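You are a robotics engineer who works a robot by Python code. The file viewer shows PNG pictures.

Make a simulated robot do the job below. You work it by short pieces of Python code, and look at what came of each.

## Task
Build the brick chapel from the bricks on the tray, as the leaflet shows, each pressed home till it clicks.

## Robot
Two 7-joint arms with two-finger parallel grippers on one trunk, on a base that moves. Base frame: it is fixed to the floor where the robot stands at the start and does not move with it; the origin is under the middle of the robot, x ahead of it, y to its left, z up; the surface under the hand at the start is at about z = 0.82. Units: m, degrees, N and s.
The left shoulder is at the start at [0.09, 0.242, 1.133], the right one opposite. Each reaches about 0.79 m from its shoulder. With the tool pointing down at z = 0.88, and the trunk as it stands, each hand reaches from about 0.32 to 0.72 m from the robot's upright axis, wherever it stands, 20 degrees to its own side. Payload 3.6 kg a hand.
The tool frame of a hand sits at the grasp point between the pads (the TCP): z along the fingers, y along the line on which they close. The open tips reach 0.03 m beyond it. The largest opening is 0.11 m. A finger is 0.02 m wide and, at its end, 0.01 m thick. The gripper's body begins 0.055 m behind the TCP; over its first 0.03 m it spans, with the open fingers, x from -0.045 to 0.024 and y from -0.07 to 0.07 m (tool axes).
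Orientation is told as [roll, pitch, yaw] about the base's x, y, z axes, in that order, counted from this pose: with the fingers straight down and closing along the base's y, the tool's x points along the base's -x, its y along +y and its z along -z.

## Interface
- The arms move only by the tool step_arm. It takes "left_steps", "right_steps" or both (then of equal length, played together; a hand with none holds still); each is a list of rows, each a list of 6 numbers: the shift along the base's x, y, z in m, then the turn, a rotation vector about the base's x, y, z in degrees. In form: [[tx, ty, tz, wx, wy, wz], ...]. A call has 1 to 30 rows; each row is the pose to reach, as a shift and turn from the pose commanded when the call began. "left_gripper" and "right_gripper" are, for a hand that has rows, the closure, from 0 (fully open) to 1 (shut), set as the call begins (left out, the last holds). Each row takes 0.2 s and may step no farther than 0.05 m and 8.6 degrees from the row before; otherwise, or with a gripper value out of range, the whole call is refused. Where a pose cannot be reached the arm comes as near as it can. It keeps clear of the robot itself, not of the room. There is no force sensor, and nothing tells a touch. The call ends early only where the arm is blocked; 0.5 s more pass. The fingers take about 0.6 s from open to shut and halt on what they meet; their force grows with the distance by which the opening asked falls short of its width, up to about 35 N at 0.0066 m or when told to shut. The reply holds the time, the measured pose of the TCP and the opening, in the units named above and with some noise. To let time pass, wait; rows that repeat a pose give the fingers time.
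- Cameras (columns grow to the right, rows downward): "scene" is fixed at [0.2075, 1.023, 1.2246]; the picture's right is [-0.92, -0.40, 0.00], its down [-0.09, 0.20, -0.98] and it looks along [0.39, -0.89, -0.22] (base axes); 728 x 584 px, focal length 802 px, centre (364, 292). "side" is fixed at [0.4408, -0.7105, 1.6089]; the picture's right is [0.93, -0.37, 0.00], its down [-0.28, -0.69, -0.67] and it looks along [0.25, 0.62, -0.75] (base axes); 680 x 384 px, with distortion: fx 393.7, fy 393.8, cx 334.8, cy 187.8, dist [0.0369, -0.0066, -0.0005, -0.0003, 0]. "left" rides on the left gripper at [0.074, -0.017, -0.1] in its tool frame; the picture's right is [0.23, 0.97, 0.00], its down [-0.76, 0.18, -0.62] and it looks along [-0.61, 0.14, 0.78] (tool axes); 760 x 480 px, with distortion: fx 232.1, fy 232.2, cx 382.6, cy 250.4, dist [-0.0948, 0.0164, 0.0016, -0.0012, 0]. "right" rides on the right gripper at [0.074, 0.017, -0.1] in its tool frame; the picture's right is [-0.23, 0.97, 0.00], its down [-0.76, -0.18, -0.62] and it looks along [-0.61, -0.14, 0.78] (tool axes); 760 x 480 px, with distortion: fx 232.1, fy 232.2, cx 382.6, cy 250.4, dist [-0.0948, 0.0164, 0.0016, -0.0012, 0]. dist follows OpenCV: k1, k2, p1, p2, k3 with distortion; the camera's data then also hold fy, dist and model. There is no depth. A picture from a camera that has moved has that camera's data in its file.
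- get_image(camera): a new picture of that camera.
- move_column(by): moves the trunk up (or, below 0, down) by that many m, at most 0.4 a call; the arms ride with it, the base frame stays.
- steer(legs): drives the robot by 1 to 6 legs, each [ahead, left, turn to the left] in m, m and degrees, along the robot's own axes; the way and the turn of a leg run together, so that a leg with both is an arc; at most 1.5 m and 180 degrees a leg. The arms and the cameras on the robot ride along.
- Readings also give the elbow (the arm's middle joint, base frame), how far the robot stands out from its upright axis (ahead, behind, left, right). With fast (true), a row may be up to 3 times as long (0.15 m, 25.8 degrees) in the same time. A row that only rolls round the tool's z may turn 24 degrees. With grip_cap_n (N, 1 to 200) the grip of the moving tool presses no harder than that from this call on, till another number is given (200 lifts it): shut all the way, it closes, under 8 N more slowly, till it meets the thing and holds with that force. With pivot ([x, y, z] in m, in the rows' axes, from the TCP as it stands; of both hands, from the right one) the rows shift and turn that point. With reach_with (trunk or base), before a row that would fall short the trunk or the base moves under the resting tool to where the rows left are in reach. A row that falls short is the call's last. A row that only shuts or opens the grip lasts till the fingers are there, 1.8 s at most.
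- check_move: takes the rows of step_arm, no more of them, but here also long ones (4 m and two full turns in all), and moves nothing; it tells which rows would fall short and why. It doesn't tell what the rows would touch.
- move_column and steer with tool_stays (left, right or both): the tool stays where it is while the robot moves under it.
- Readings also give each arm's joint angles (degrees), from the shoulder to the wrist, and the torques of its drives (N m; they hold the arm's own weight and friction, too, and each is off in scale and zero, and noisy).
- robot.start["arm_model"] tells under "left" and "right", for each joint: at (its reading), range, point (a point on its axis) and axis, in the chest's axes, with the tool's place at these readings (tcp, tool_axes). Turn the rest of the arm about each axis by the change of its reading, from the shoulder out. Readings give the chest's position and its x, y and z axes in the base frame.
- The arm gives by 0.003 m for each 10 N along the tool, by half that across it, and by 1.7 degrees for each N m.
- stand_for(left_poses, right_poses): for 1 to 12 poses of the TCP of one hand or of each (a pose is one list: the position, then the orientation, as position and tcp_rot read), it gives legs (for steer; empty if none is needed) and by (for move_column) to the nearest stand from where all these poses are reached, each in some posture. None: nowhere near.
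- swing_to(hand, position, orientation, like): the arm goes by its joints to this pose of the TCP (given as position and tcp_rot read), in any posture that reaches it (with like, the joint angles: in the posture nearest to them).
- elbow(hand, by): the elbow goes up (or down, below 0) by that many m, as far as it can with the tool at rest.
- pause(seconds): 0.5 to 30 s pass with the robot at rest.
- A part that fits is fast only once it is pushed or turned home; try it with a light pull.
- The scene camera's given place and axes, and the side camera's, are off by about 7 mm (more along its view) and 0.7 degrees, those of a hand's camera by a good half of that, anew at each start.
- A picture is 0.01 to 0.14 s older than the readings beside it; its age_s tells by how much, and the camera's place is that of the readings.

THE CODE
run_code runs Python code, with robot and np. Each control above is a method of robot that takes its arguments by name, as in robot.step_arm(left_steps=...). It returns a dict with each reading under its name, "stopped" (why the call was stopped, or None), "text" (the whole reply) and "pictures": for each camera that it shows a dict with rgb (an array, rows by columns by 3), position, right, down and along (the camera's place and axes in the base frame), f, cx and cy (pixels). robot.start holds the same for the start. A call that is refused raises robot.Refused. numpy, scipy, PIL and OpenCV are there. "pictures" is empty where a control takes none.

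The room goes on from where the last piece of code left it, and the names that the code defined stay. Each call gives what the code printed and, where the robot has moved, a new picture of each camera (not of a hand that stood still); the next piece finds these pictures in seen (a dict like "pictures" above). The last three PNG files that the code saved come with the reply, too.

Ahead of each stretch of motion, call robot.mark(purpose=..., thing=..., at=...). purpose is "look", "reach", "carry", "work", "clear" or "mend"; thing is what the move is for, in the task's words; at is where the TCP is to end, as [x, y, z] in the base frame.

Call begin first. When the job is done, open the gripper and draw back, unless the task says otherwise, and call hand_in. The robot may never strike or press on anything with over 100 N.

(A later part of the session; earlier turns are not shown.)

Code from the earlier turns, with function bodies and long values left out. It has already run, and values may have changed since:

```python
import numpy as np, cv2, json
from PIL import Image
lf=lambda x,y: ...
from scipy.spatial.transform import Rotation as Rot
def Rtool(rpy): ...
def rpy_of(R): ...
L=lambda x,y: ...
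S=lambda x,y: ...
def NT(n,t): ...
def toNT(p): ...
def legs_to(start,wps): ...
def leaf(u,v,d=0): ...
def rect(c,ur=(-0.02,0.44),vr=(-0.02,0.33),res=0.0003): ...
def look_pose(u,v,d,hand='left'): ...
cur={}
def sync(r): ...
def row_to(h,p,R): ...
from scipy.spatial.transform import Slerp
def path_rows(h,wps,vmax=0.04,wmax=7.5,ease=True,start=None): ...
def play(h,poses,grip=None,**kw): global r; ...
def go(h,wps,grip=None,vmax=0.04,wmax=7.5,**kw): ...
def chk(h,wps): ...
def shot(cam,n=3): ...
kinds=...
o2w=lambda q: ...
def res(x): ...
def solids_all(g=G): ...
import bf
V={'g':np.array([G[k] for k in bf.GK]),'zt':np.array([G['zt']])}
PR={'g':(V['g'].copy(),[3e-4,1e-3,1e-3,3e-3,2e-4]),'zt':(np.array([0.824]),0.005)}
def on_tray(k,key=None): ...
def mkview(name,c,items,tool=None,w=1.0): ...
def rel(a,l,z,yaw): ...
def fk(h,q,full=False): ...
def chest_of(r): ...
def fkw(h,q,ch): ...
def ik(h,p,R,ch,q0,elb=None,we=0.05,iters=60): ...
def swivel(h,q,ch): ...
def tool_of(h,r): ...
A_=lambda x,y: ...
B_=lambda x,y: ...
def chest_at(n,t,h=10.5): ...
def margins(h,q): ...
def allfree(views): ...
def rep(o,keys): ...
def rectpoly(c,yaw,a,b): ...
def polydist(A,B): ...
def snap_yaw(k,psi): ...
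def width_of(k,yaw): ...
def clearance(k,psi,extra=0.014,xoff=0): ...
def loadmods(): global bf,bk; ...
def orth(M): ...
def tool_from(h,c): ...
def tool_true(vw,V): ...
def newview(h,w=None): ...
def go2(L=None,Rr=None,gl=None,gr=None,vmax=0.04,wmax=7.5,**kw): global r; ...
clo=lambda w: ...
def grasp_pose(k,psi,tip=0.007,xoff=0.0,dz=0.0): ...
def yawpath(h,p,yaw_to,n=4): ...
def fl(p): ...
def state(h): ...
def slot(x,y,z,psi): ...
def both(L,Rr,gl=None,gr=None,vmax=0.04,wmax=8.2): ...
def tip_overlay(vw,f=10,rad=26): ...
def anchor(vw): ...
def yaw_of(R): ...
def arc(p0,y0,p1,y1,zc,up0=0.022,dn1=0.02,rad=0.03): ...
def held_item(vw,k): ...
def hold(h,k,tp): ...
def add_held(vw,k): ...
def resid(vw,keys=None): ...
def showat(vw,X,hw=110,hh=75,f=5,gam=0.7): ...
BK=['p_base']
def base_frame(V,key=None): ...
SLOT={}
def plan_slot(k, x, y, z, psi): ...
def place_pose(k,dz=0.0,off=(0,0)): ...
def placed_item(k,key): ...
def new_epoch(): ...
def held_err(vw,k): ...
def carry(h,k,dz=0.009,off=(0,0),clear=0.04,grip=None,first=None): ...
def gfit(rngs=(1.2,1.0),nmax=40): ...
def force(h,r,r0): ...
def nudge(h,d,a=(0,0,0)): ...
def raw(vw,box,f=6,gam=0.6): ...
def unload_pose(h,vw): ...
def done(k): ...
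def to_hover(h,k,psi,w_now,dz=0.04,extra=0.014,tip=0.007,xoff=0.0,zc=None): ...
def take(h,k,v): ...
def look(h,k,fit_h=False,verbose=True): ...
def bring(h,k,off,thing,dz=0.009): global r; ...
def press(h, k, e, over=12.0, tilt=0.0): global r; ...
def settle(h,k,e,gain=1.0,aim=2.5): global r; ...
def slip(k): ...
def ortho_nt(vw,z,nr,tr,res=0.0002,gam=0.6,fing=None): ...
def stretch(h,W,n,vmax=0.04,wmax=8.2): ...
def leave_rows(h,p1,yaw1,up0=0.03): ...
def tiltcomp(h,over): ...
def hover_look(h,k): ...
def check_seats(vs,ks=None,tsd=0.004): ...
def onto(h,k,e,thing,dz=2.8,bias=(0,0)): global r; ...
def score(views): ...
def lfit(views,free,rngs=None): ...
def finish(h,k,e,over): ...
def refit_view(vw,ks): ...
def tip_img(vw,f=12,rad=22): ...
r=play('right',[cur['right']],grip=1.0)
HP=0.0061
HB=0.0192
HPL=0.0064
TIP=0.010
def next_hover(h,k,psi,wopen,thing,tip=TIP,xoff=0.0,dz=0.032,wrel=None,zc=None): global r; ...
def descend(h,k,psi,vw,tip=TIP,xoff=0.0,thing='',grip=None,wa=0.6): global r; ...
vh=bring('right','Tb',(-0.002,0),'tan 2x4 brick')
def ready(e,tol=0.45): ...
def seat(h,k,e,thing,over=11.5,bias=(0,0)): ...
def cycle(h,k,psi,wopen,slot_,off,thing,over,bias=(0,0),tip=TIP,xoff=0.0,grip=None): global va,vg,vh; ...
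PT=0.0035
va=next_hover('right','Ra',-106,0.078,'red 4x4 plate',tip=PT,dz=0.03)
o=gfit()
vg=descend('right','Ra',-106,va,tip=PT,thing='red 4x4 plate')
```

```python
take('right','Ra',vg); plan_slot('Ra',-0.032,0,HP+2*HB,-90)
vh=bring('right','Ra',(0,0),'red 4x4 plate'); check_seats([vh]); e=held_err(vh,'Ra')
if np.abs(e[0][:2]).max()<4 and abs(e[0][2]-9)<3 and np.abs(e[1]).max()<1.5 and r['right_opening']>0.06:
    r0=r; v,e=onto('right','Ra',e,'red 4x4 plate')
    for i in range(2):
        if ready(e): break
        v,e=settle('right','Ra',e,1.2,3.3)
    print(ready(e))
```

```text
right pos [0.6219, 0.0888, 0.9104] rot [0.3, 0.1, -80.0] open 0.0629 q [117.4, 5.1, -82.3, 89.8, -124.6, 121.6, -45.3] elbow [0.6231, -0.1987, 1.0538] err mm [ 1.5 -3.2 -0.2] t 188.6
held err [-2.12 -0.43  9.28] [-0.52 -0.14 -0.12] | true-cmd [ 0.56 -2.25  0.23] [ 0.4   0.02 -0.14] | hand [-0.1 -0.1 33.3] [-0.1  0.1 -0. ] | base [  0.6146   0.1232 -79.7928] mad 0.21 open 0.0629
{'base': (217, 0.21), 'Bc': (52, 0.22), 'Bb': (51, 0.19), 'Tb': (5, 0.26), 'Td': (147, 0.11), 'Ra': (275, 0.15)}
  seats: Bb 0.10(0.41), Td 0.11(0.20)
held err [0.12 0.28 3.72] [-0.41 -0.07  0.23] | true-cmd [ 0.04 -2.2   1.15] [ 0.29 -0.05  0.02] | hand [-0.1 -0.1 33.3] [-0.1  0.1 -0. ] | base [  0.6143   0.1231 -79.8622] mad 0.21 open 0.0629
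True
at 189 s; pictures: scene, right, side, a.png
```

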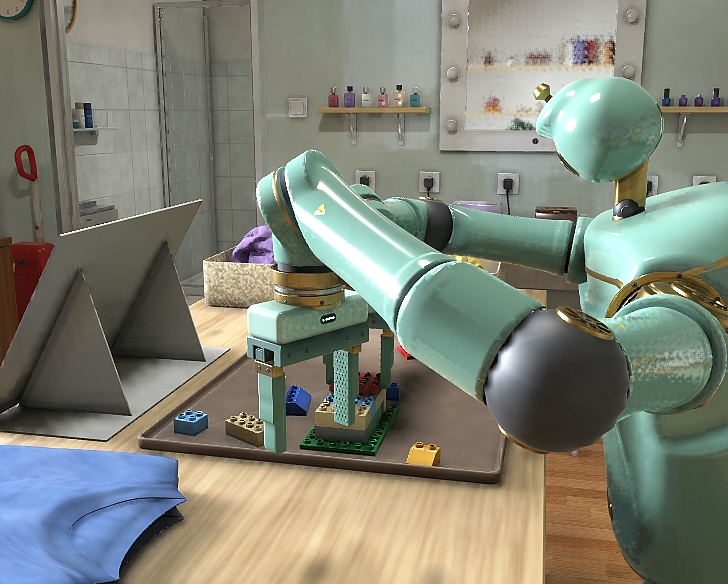

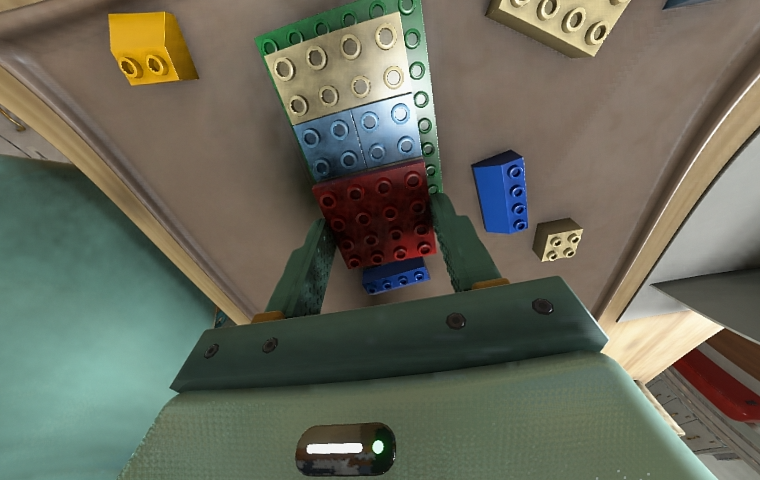

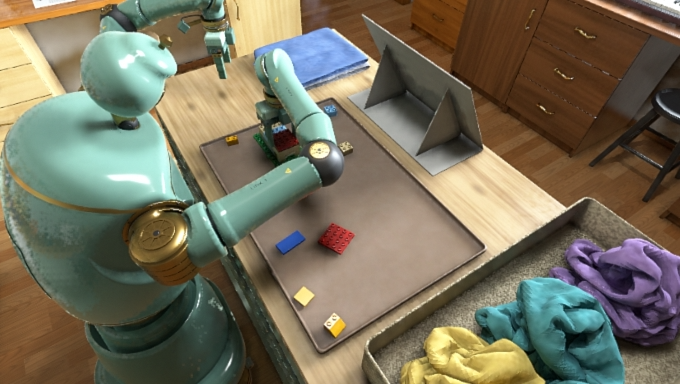

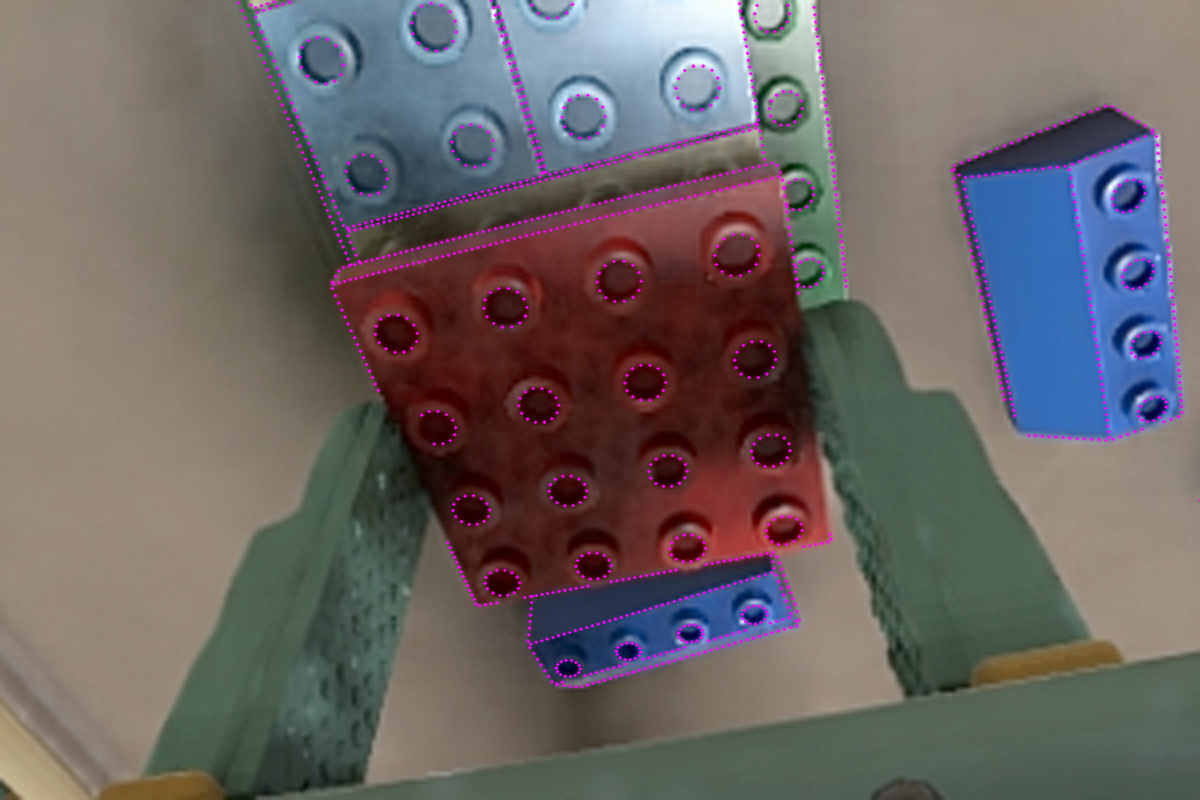

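```python
def push(h,k,mm):
    global r
    n=max(1,int(np.ceil(mm/5))); tc=tiltcomp(h,mm)
    r=play(h,[nudge(h,[0,0,-mm*f],tc*f) for f in np.linspace(0,1,n+1)[1:]]); v,e=look(h,k); print('   force',force(h,r,r0)[0],'slip',slip(k)); return v,e
R_before=cur['right'][1]
v,e=push('right','Ra',15)
```

```text
held err [0.22 0.19 1.98] [-0.45 -0.18  0.12] | true-cmd [ 0.09 -2.15 14.41] [ 0.79  0.43 -0.09] | hand [-0.1 -0.1 33.3] [-0.1  0.1 -0. ] | base [  0.6143   0.1231 -79.8536] mad 0.2 open 0.063
   force [ 2.6 -5.  33.1] slip (0.9, array([0.13, 0.86], dtype=float32))
at 190 s; pictures: scene, side
```

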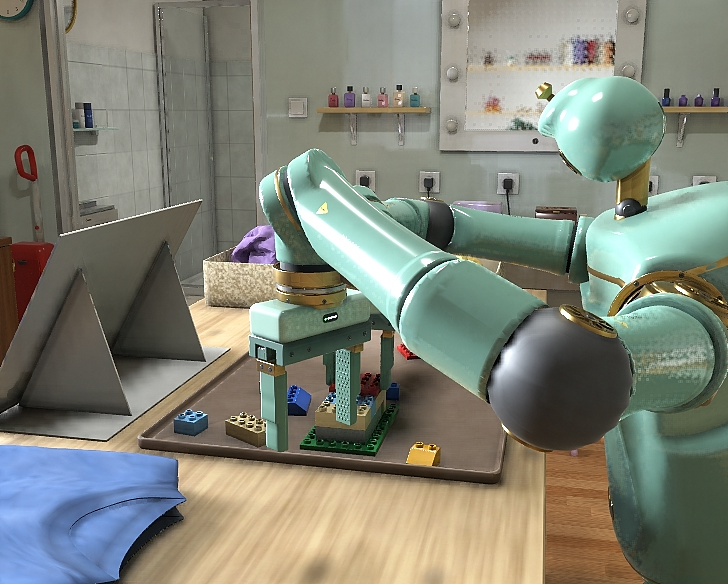

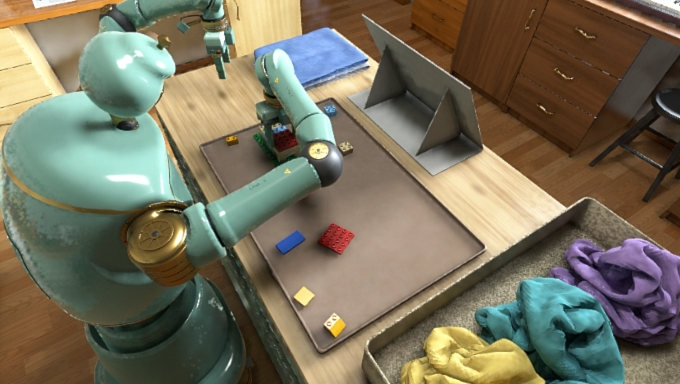

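```python
TIPZ=0.0322
def top_pose(k,dz=0.0,psi=None,off=(0,0)):
    Rb,pb=base_frame(V); S_=SLOT[k]; hgt=(HPL if kinds[k][0] in('plate','tile') else HB)+(0 if kinds[k][0]=='tile' else 0.0042)
    return pb+Rb@(S_['p']+[off[0],off[1],hgt+TIPZ+dz]),Rb@Rtool([0,0,(S_['psi'] if psi is None else psi)-90])
def look_top(h,k):
    new_epoch(); v=newview(h); v['use']=[j for j in v['items'] if j!=k]; o=lfit([v],[BK[0]]); v['use']=None
    p,R=tool_true(v,V); Rb,pb=base_frame(V); d=Rb.T@(p-top_pose(k)[0])*1000
    print('tips over seated top',np.round(d,2),'| true-cmd',np.round((p-cur[h][0])*1000,2),'mad',round(o['mad'],2),'force',force(h,r,r0)[0]); return v,d
def to_top(h,k,wopen,off=(0,0)):
    global r,r0
    p0,Ra=cur[h]; tp=top_pose(k,0.009,off=off)
    robot.mark(purpose='work',thing='red 4x4 plate' if k[0]=='R' else k,at=fl(top_pose(k,off=off)[0]))
    r=play(h,[cur[h],(np.r_[p0[:2],(p0[2]+tp[0][2])/2],Ra),(np.r_[p0[:2],tp[0][2]+0.002],tp[1])],grip=clo(wopen))
    done(k)
    r=play(h,[cur[h],tp],grip=1.0); r0=r
    return look_top(h,k)
p,R=tool_true(v,V)
r=play('right',[(np.r_[cur['right'][0][:2],p[2]-0.007],R_before),(np.r_[cur['right'][0][:2],p[2]-0.0005],R_before)])
vu,e=look('right','Ra'); cur['right']=tool_true(vu,V)
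v,d=to_top('right','Ra',0.072); check_seats([v],['Ra','Td'])
Image.fromarray(showat(v,top_pose('Ra')[0]-[0,0,0.035],130,80,4)).save('a.png')
```

```text
held err [0.24 0.19 2.  ] [-0.43 -0.12  0.11] | true-cmd [-0.75 -0.9   0.52] [ 0.31  0.   -0.03] | hand [-0.1 -0.1 33.3] [-0.1  0.1 -0. ] | base [  0.6134   0.1243 -79.7935] mad 0.21 open 0.0627
tips over seated top [ 0.7  -0.71  7.92] | true-cmd [ 0.56  0.7  -1.08] mad 0.22 force [0. 0. 0.]
  seats: Ra -0.49(0.24), Td 0.09(0.23)
at 193 s; pictures: scene, right, side, a.png
```

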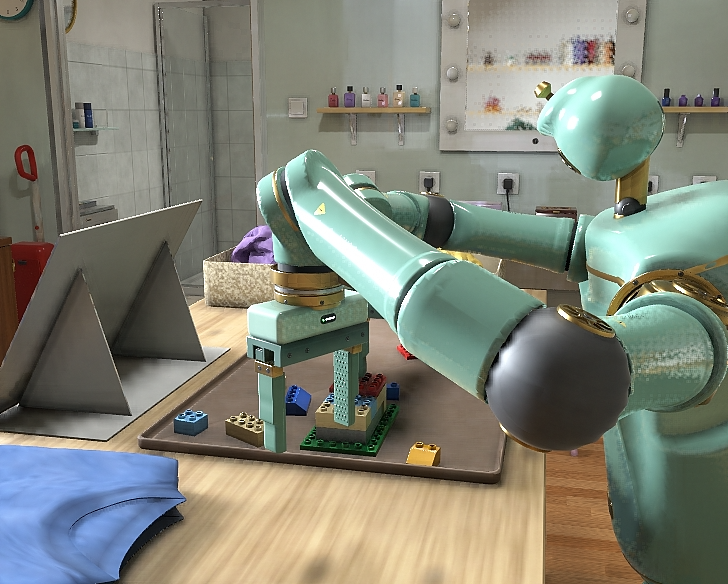

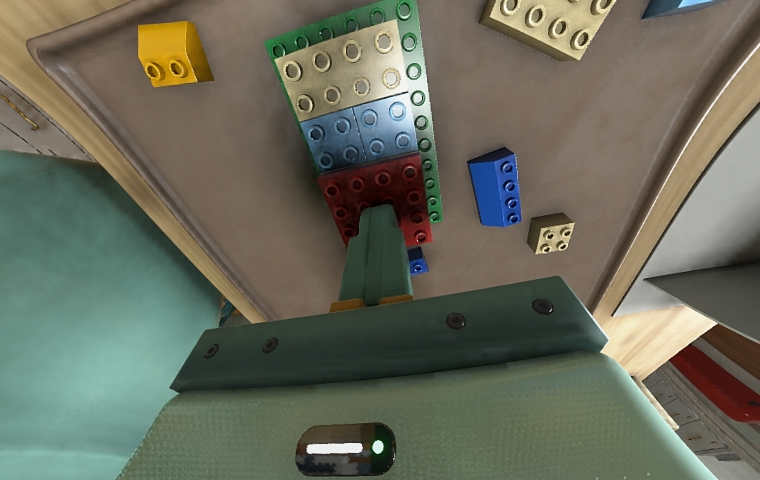

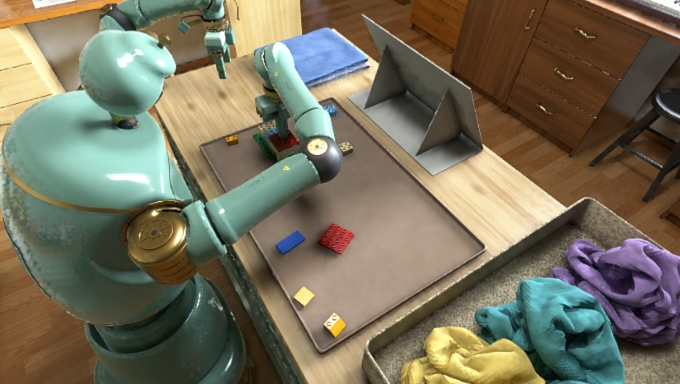

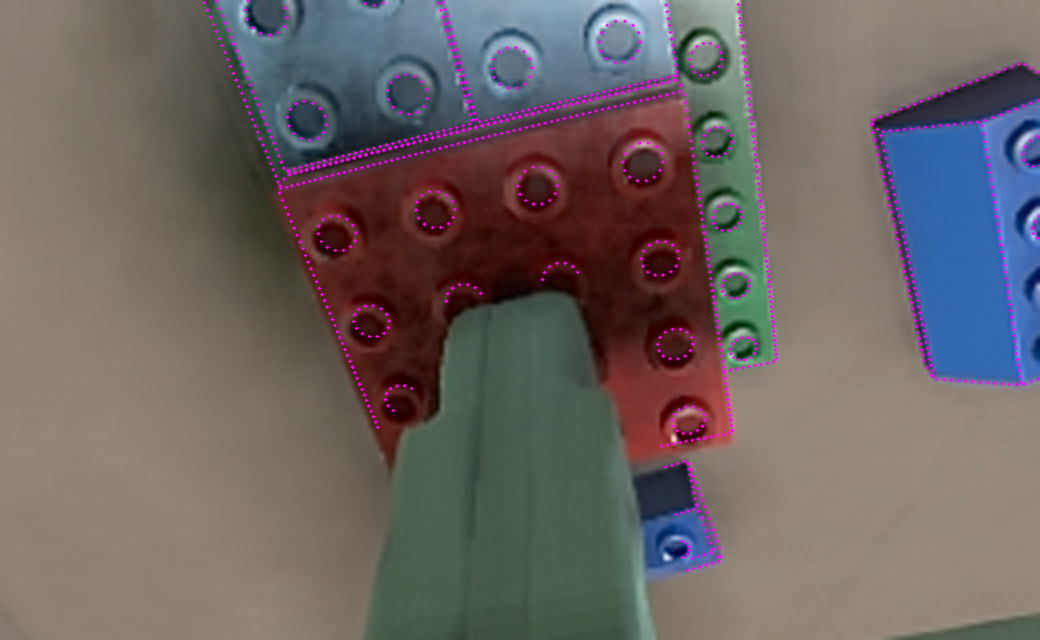

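```python
def seat_of(vs,k,starts=(0,1.5,3.0),tsd=0.01):
    best=None
    for z0 in starts:
        V2=dict(V); PR2=dict(PR); vs2=[]
        for vw in vs:
            v2=dict(vw); v2['items']=dict(vw['items']); v2['use']=[k]; kind,fn,keys=v2['items'][k]
            def f(V,fn=fn):
                R,p=fn(V); x=V['d']; return R@cv2.Rodrigues(np.array([x[1],x[2],0]))[0],p+[0,0,x[0]]
            v2['items'][k]=(kind,f,keys+['d']); vs2.append(v2)
        V2['d']=np.array([z0/1000,0,0]); PR2['d']=(np.array([0.001,0,0]),[0.004,tsd,tsd])
        o=bf.fit(vs2,V2,['d'],PR2,(1.3,1.3,1.2,1.0)); sc_=score(vs2)
        if best is None or sc_>best[0]: best=(sc_,V2['d'].copy(),o['sd']['d'][0],o['n'])
    return '%s dz %.2f(%.2f) tilt %s n=%d'%(k,best[1][0]*1000,best[2]*1000,np.round(np.degrees(best[1][1:]),1),best[3])
print(seat_of([v],'Ra'))
def push_top(h,k,mm,lat=(0,0),pre=0.0):
    global r
    n=max(1,int(np.ceil((mm-pre)/4))); tc=tiltcomp(h,mm-pre)
    rows=([nudge(h,[lat[0],lat[1],-pre])] if pre else [])+[nudge(h,[lat[0],lat[1],-pre-(mm-pre)*f],tc*f) for f in np.linspace(0,1,n+1)[1:]]
    r=play(h,rows); v,d=look_top(h,k); print('   ',seat_of([v],k)); return v,d
R_before=cur['right'][1]
v,d=push_top('right','Ra',4.5+18,(-0.7,0.7),4.5)
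```

```text
Ra dz 2.84(0.16) tilt [ 0.2 -0.2] n=222
tips over seated top [0.36 0.   2.72] | true-cmd [ 0.56  1.11 16.22] mad 0.23 force [-3.4 -1.4 39.3]
    Ra dz 2.73(0.16) tilt [ 0.1 -0.1] n=215
at 195 s; pictures: scene, right, side
```

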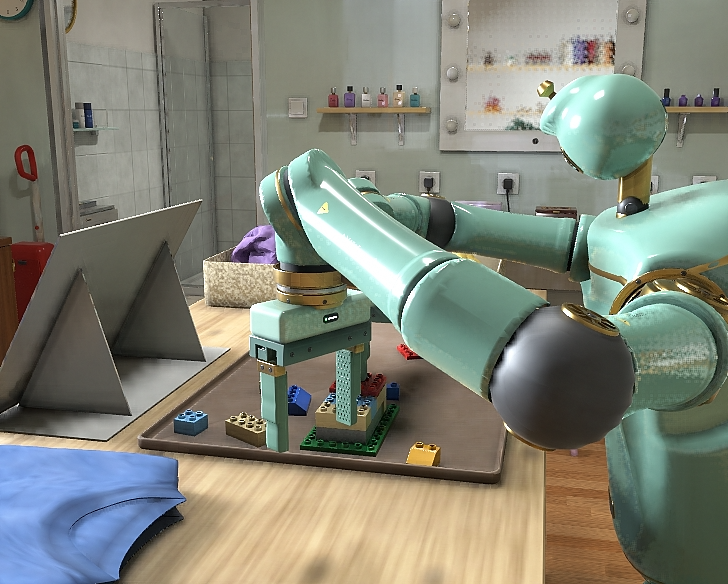

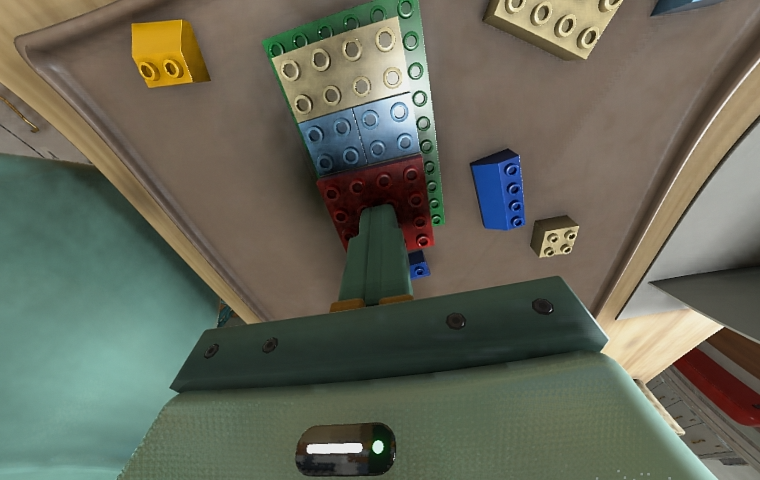

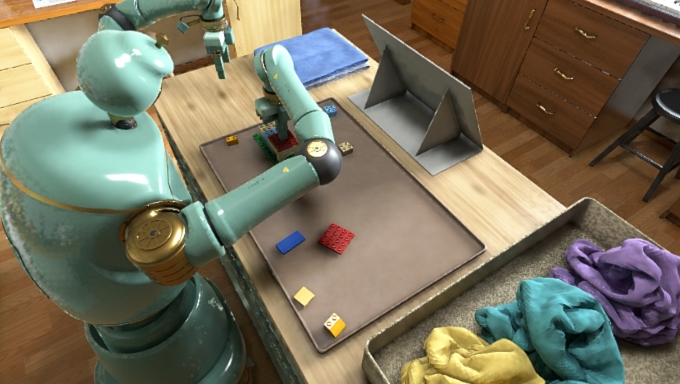

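```python
tc=tiltcomp('right',4.5)
r=play('right',[nudge('right',[0,0,-4.5*f],tc*f) for f in (0.33,0.67,1)]); v,d=look_top('right','Ra'); print(seat_of([v],'Ra'))
```

```text
tips over seated top [ 0.23  0.2  -0.03] | true-cmd [ 0.36  0.9  17.97] mad 0.21 force [ 1.5  0.9 44.8]
Ra dz -0.09(0.17) tilt [ 0.3 -0.1] n=197
at 195 s; pictures: scene, side
```

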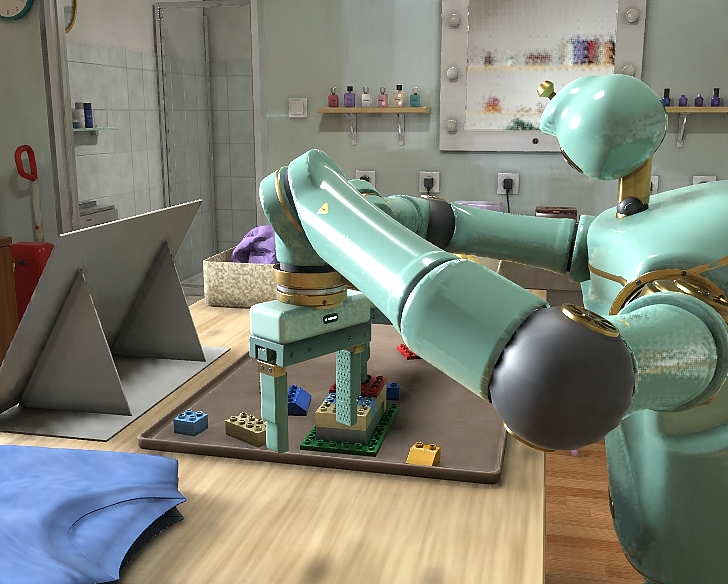

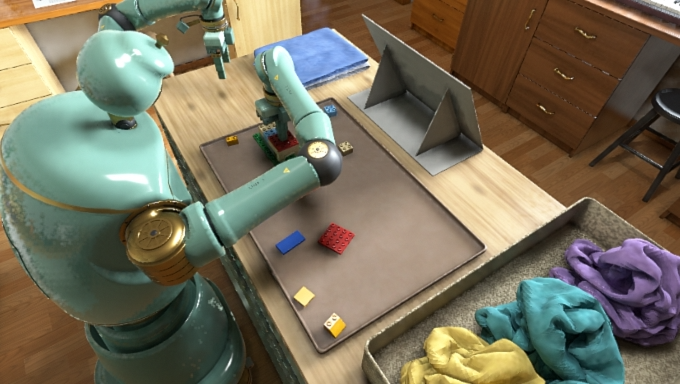

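```python
import inspect
def next_hover(h,k,psi,wopen,thing,tip=TIP,xoff=0.0,dz=0.032,wrel=None,zc=None,wait=True,up0=0.022):
    global r
    gp=grasp_pose(k,psi,tip,xoff,dz); p0,Ra=cur[h]
    zc=max(zc or 0,p0[2]+(0.032 if wait else 0.018),gp[0][2]+0.018)
    W=arc(p0,yaw_of(Ra),gp[0]+[0,0,0.008],yaw_of(gp[1]),zc,dn1=0.004,up0=up0)
    rows=([cur[h]] if wait else [])+path_rows(h,W,0.042,8.2)+[gp]
    c=chk(h,rows[1::2][:27]+[gp,grasp_pose(k,psi,tip,xoff)])
    if 'short' in c: print(c); raise SystemExit
    robot.mark(purpose='reach',thing=thing,at=fl(grasp_pose(k,psi,tip,xoff)[0]))
    r=play(h,rows,grip=clo(wopen))
    state(h); return hover_look(h,k)
def off_top(h,k,thing,Rb_=None):
    global r
    tp=top_pose(k,0.008); p0=cur[h][0]; p1=np.r_[p0[:2],tp[0][2]]; R1=Rb_ if Rb_ is not None else tp[1]
    robot.mark(purpose='clear',thing=thing,at=fl(p1))
    r=play(h,[(p0+(p1-p0)*0.5,Slerp([0,1],Rot.from_matrix([cur[h][1],R1]))([0.7]).as_matrix()[0]),(p1,R1)])
print(clearance('Rb',-64))
off_top('right','Ra','red 4x4 plate',R_before); state('right')
va=next_hover('right','Rb',-64,0.078,'second red 4x4 plate',PT,wait=False,up0=0.005)
```

```text
(np.float64(-64.5), 0.064, [(np.float64(0.049), 'tileB'), (np.float64(0.0933), 'tileB')])
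right pos [0.619, 0.0912, 0.9168] rot [-0.1, 0.1, -79.9] open 0.0 q [117.6, 4.8, -81.8, 89.2, -124.2, 122.3, -45.9] elbow [0.6202, -0.1951, 1.0617] err mm [ 0.5 -0.8 -2.2] t 196.3
right pos [0.6462, -0.2296, 0.8902] rot [0.0, 0.4, -53.8] open 0.0779 q [119.5, 64.5, -88.4, 123.4, -120.3, 118.6, -95.9] elbow [0.523, -0.4897, 1.0429] err mm [ 1.5 -0.4  1. ] t 198.8
hover fit 0.18 {'Rb': (296, 0.11)} moved [-0.05  0.19 -0.02] view [ 0.2 -1.2 -2.   0.8 -0.4  0.2]
at 199 s; pictures: scene, right, side, c.png
```

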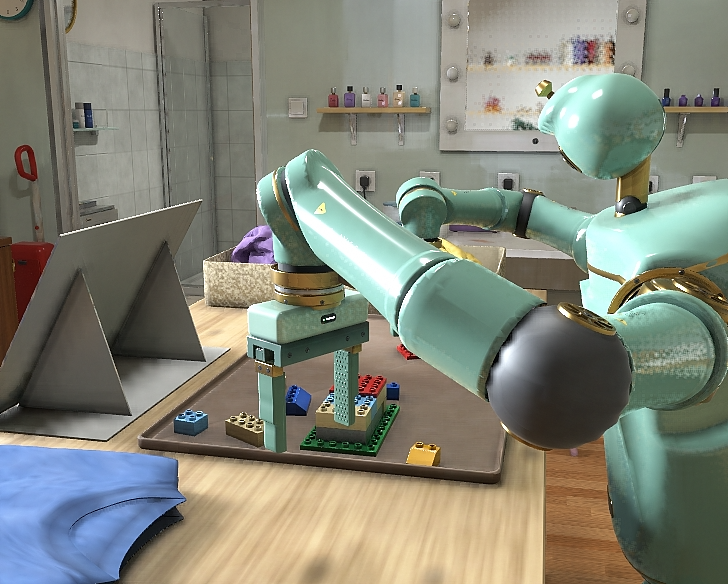

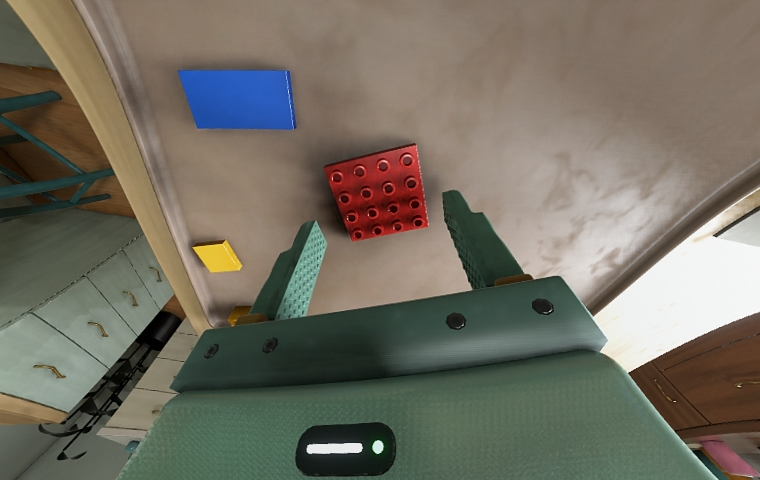

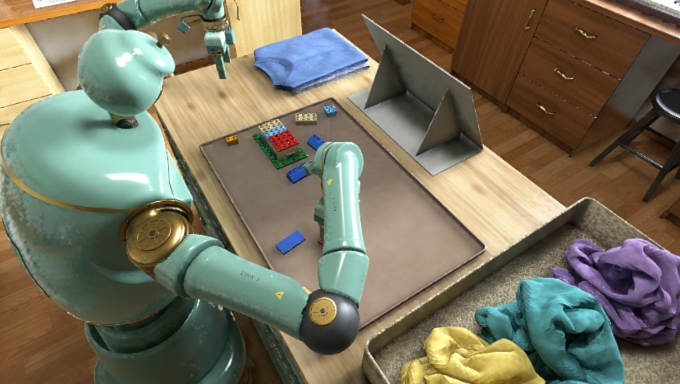

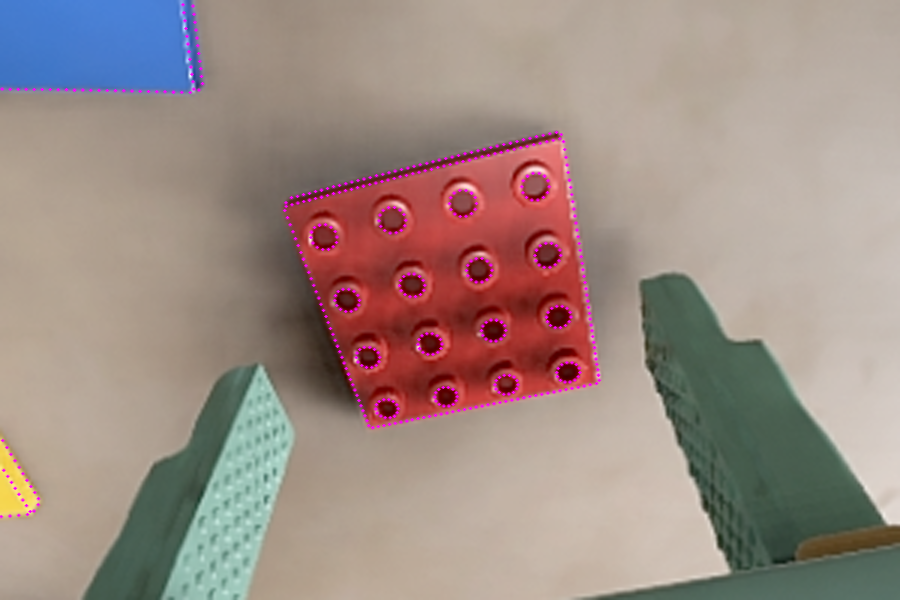

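```python
vg=descend('right','Rb',-64,va,PT,0.0,'second red 4x4 plate')
take('right','Rb',vg); plan_slot('Rb',0.032,0,HP+2*HB,-90)
vh=bring('right','Rb',(0.002,0),'second red 4x4 plate'); print(seat_of([vh],'Ra')); e=held_err(vh,'Rb')
```

```text
hover true-cmd [ 0.7 -0.4  0.8]
at grasp: true-cmd [-0.5   1.55 -1.13] [-0.28 -0.19  0.21] mad 0.2 {'Rb': (321, 0.13)} in hand [-1.4 -0.4 32.4]
right pos [0.6097, 0.1593, 0.9094] rot [0.3, 0.2, -79.9] open 0.0626 q [117.1, -8.0, -82.6, 74.7, -126.2, 121.1, -47.4] elbow [0.6013, -0.1278, 1.0553] err mm [ 2.5  0.2 -0.2] t 204.0
held err [ 0.91 -1.29  9.84] [-0.57 -0.36  0.01] | true-cmd [ 1.4  -1.2   0.96] [0.23 0.06 0.02] | hand [-1.4 -0.1 32.5] [-0.3  0.3  0. ] | base [  0.6134   0.1239 -79.7889] mad 0.21 open 0.0626
{'base': (211, 0.19), 'Gc': (36, 0.07), 'Td': (48, 0.08), 'Ra': (115, 0.19), 'Rb': (271, 0.15)}
Ra dz 0.08(0.20) tilt [-0.  -0.2] n=113
at 204 s; pictures: scene, right, side, a.png
```

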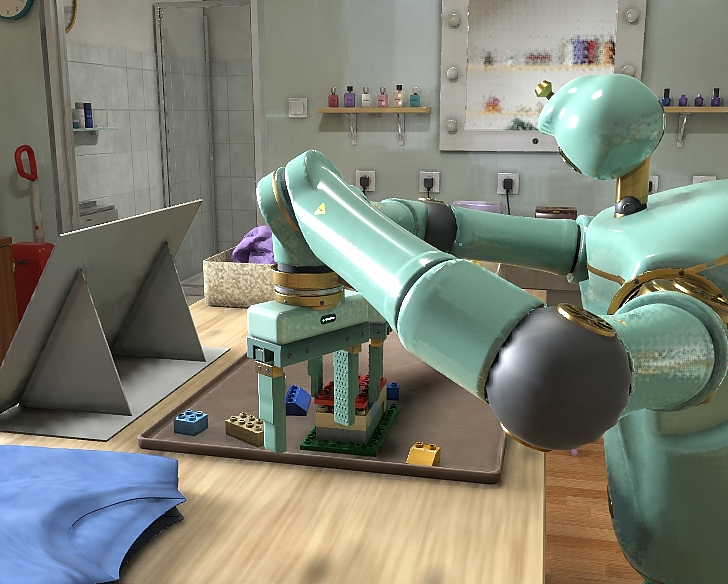

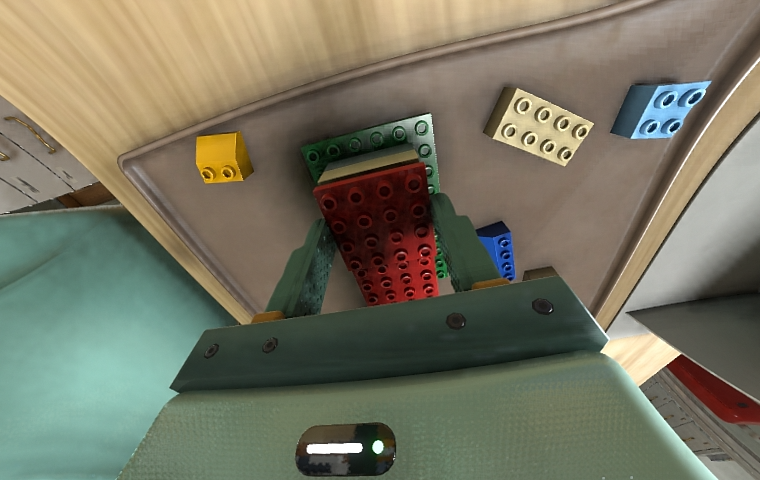

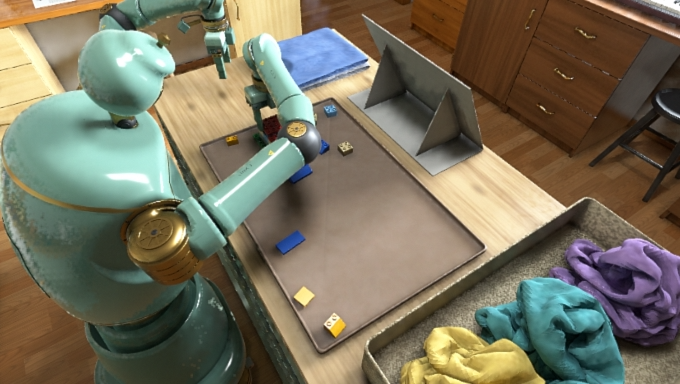

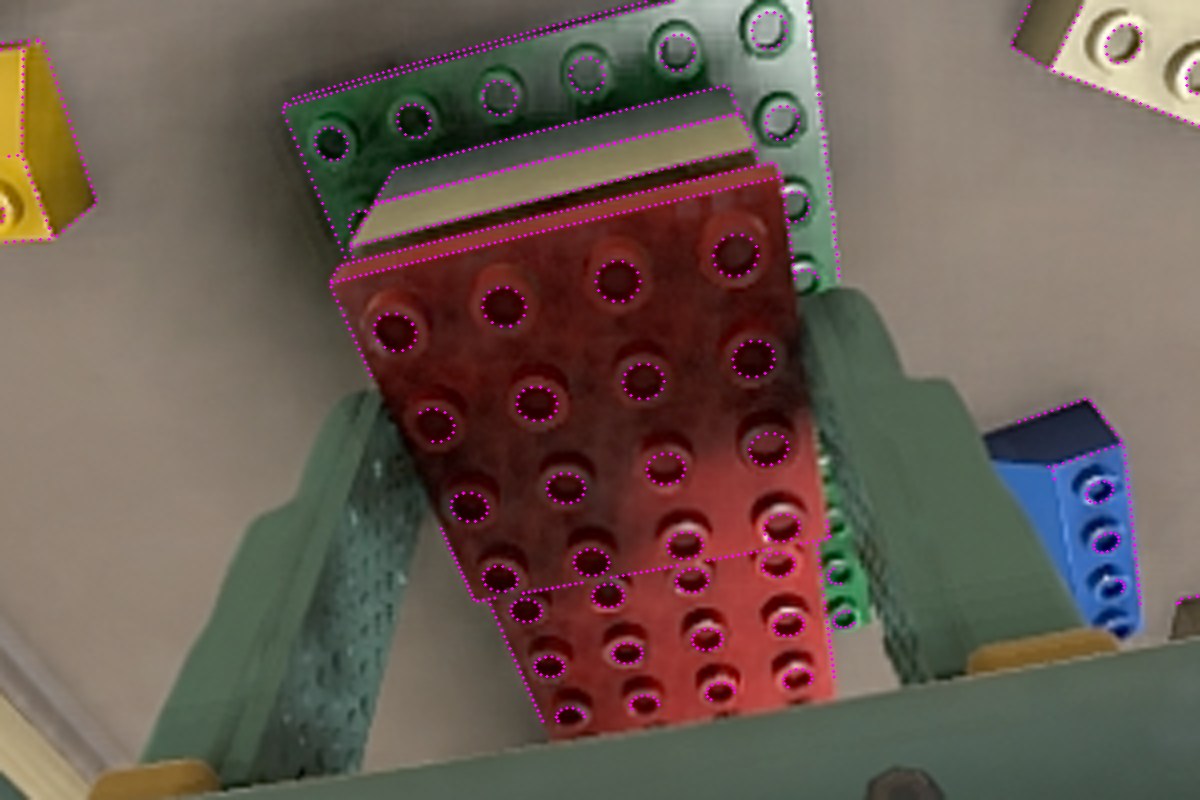

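```python
v,e=onto('right','Rb',e,'second red 4x4 plate',bias=(0.3,0)); print(ready(e))
Image.fromarray(showat(v,v['items']['Rb'][1](V)[1],130,80,4)).save('b.png')
```

```text
held err [0.12 0.07 3.84] [-0.52 -0.37  0.03] | true-cmd [ 1.53 -1.52  2.01] [0.18 0.07 0.03] | hand [-1.4 -0.1 32.5] [-0.3  0.3  0. ] | base [  0.6136   0.1238 -79.8077] mad 0.19 open 0.0626
True
at 205 s; pictures: scene, right, side, b.png
```

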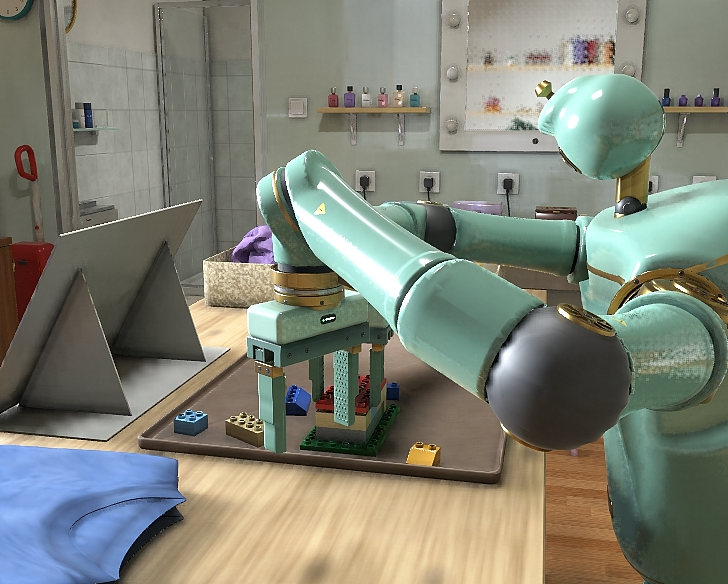

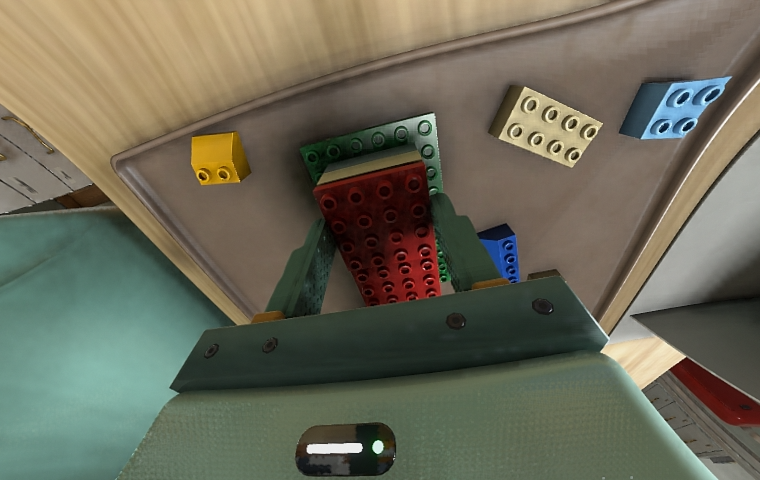

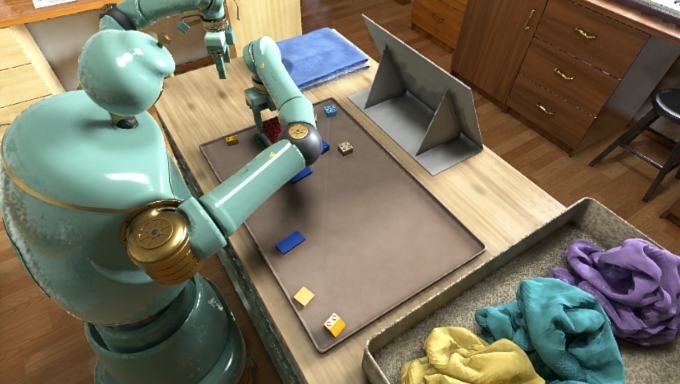

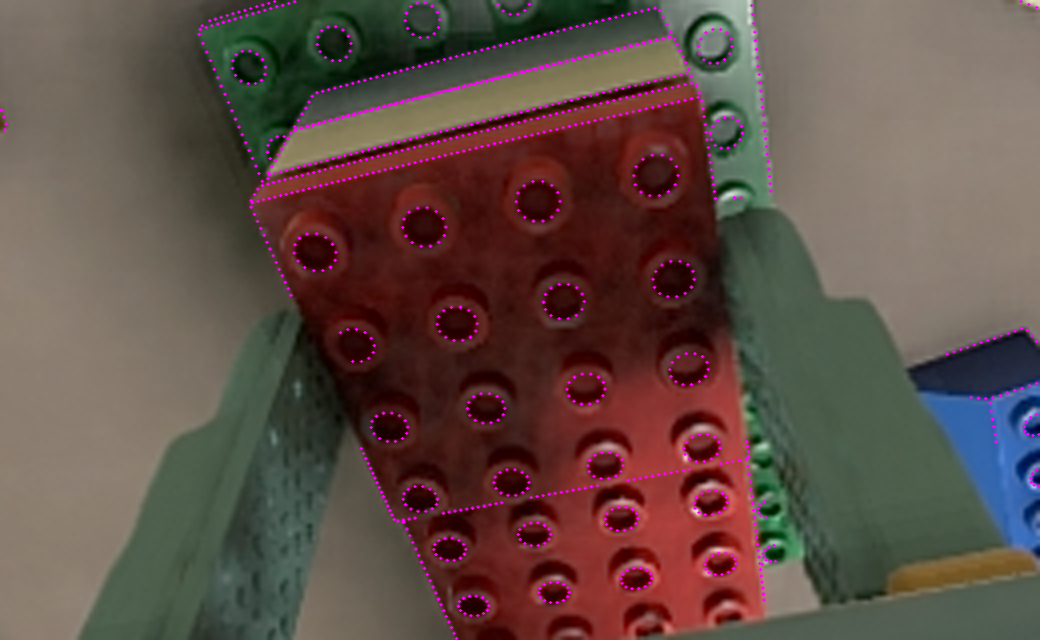

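```python
r0=r
v,e=push('right','Rb',4.0)
```

```text
held err [0.1  0.12 3.54] [-0.64 -0.44  0.08] | true-cmd [ 1.4  -1.59  5.71] [0.41 0.24 0.08] | hand [-1.4 -0.1 32.5] [-0.3  0.3  0. ] | base [  0.6135   0.1238 -79.8058] mad 0.18 open 0.0626
   force [ 1.2  1.2 10.4] slip (0.98, array([ 0., -0.], dtype=float32))
at 205 s; pictures: scene, side
```

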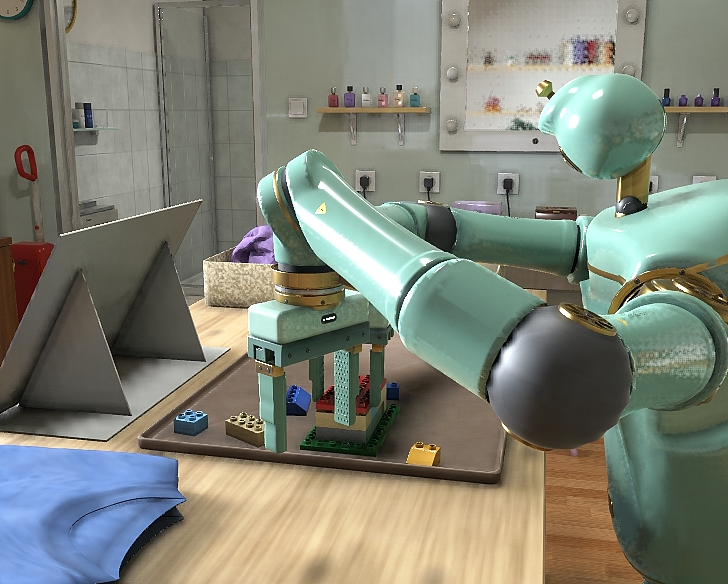

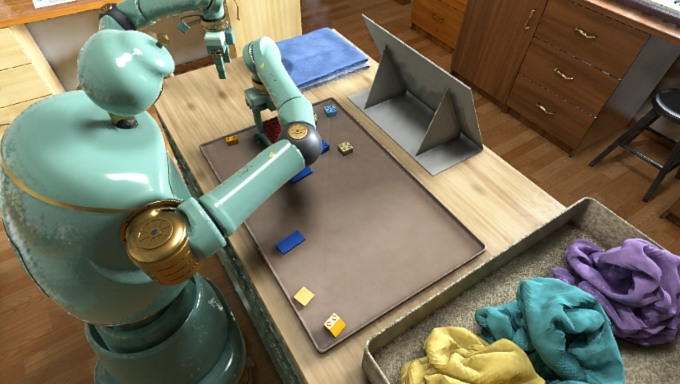

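```python
r=play('right',[nudge('right',[0,0,4.0],-tiltcomp('right',4.0))])
v,d=to_top('right','Rb',0.074); print(seat_of([v],'Rb'))
Image.fromarray(showat(v,v['items']['Rb'][1](V)[1],130,80,4)).save('b.png')
```

```text
tips over seated top [-3.   -0.41  9.13] | true-cmd [ 1.01 -2.9   0.13] mad 0.25 force [0. 0. 0.]
Rb dz 3.41(0.17) tilt [0.3 0. ] n=231
at 208 s; pictures: scene, right, side, b.png
```

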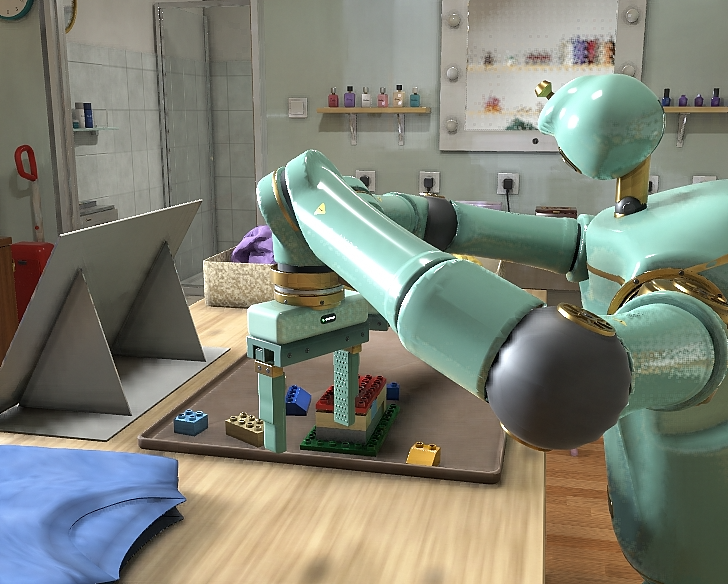

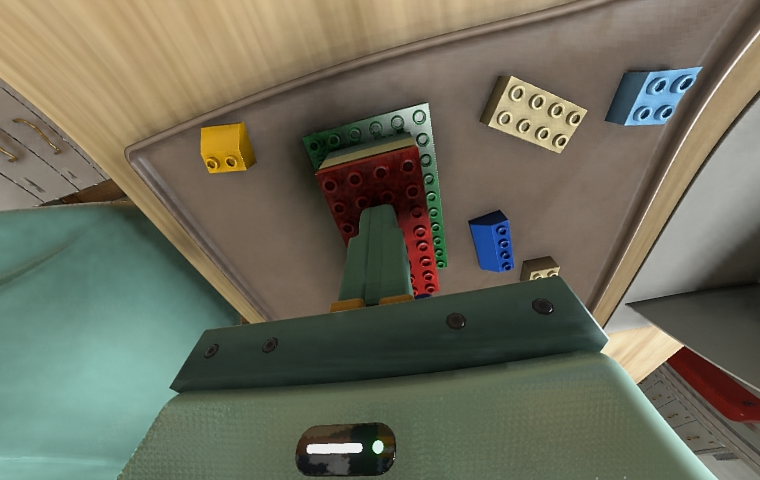

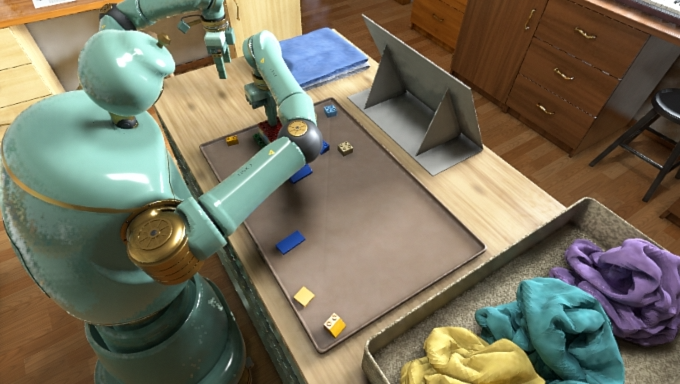

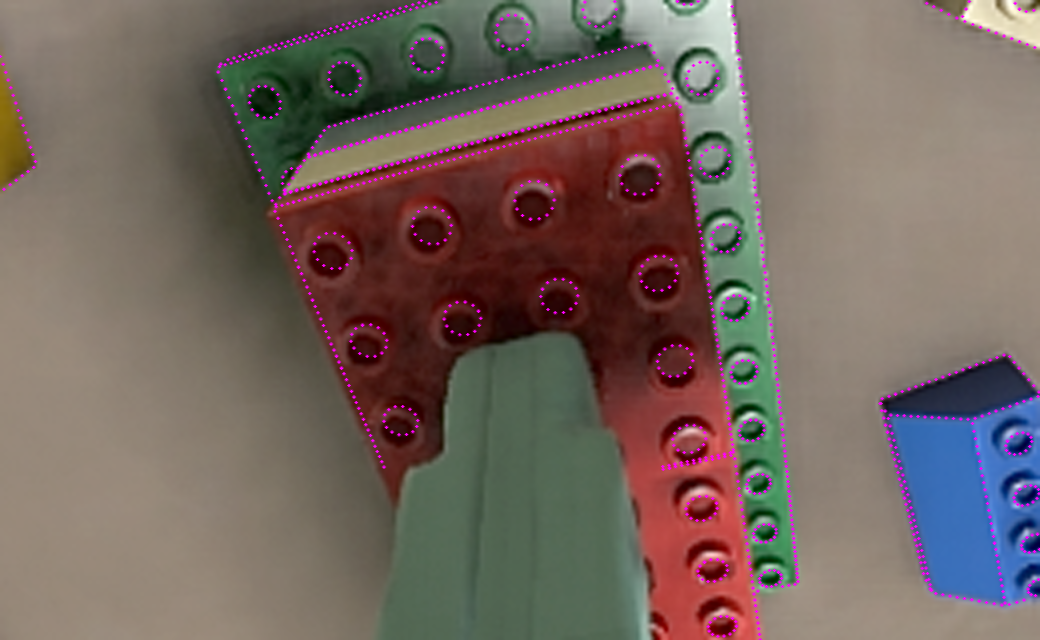

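```python
R_before=cur['right'][1].copy()
v,d=push_top('right','Rb',9.13+19.0,lat=(3.0,0.4),pre=4.5)
Image.fromarray(showat(v,v['items']['Rb'][1](V)[1],130,80,4)).save('b.png')
```

```text
tips over seated top [ 0.73  0.44 -0.09] | true-cmd [ 0.32 -2.22 19.04] mad 0.24 force [ 4.  -2.7 48.5]
    Rb dz -0.12(0.21) tilt [-0.2  0. ] n=165
at 210 s; pictures: scene, right, side, b.png
```

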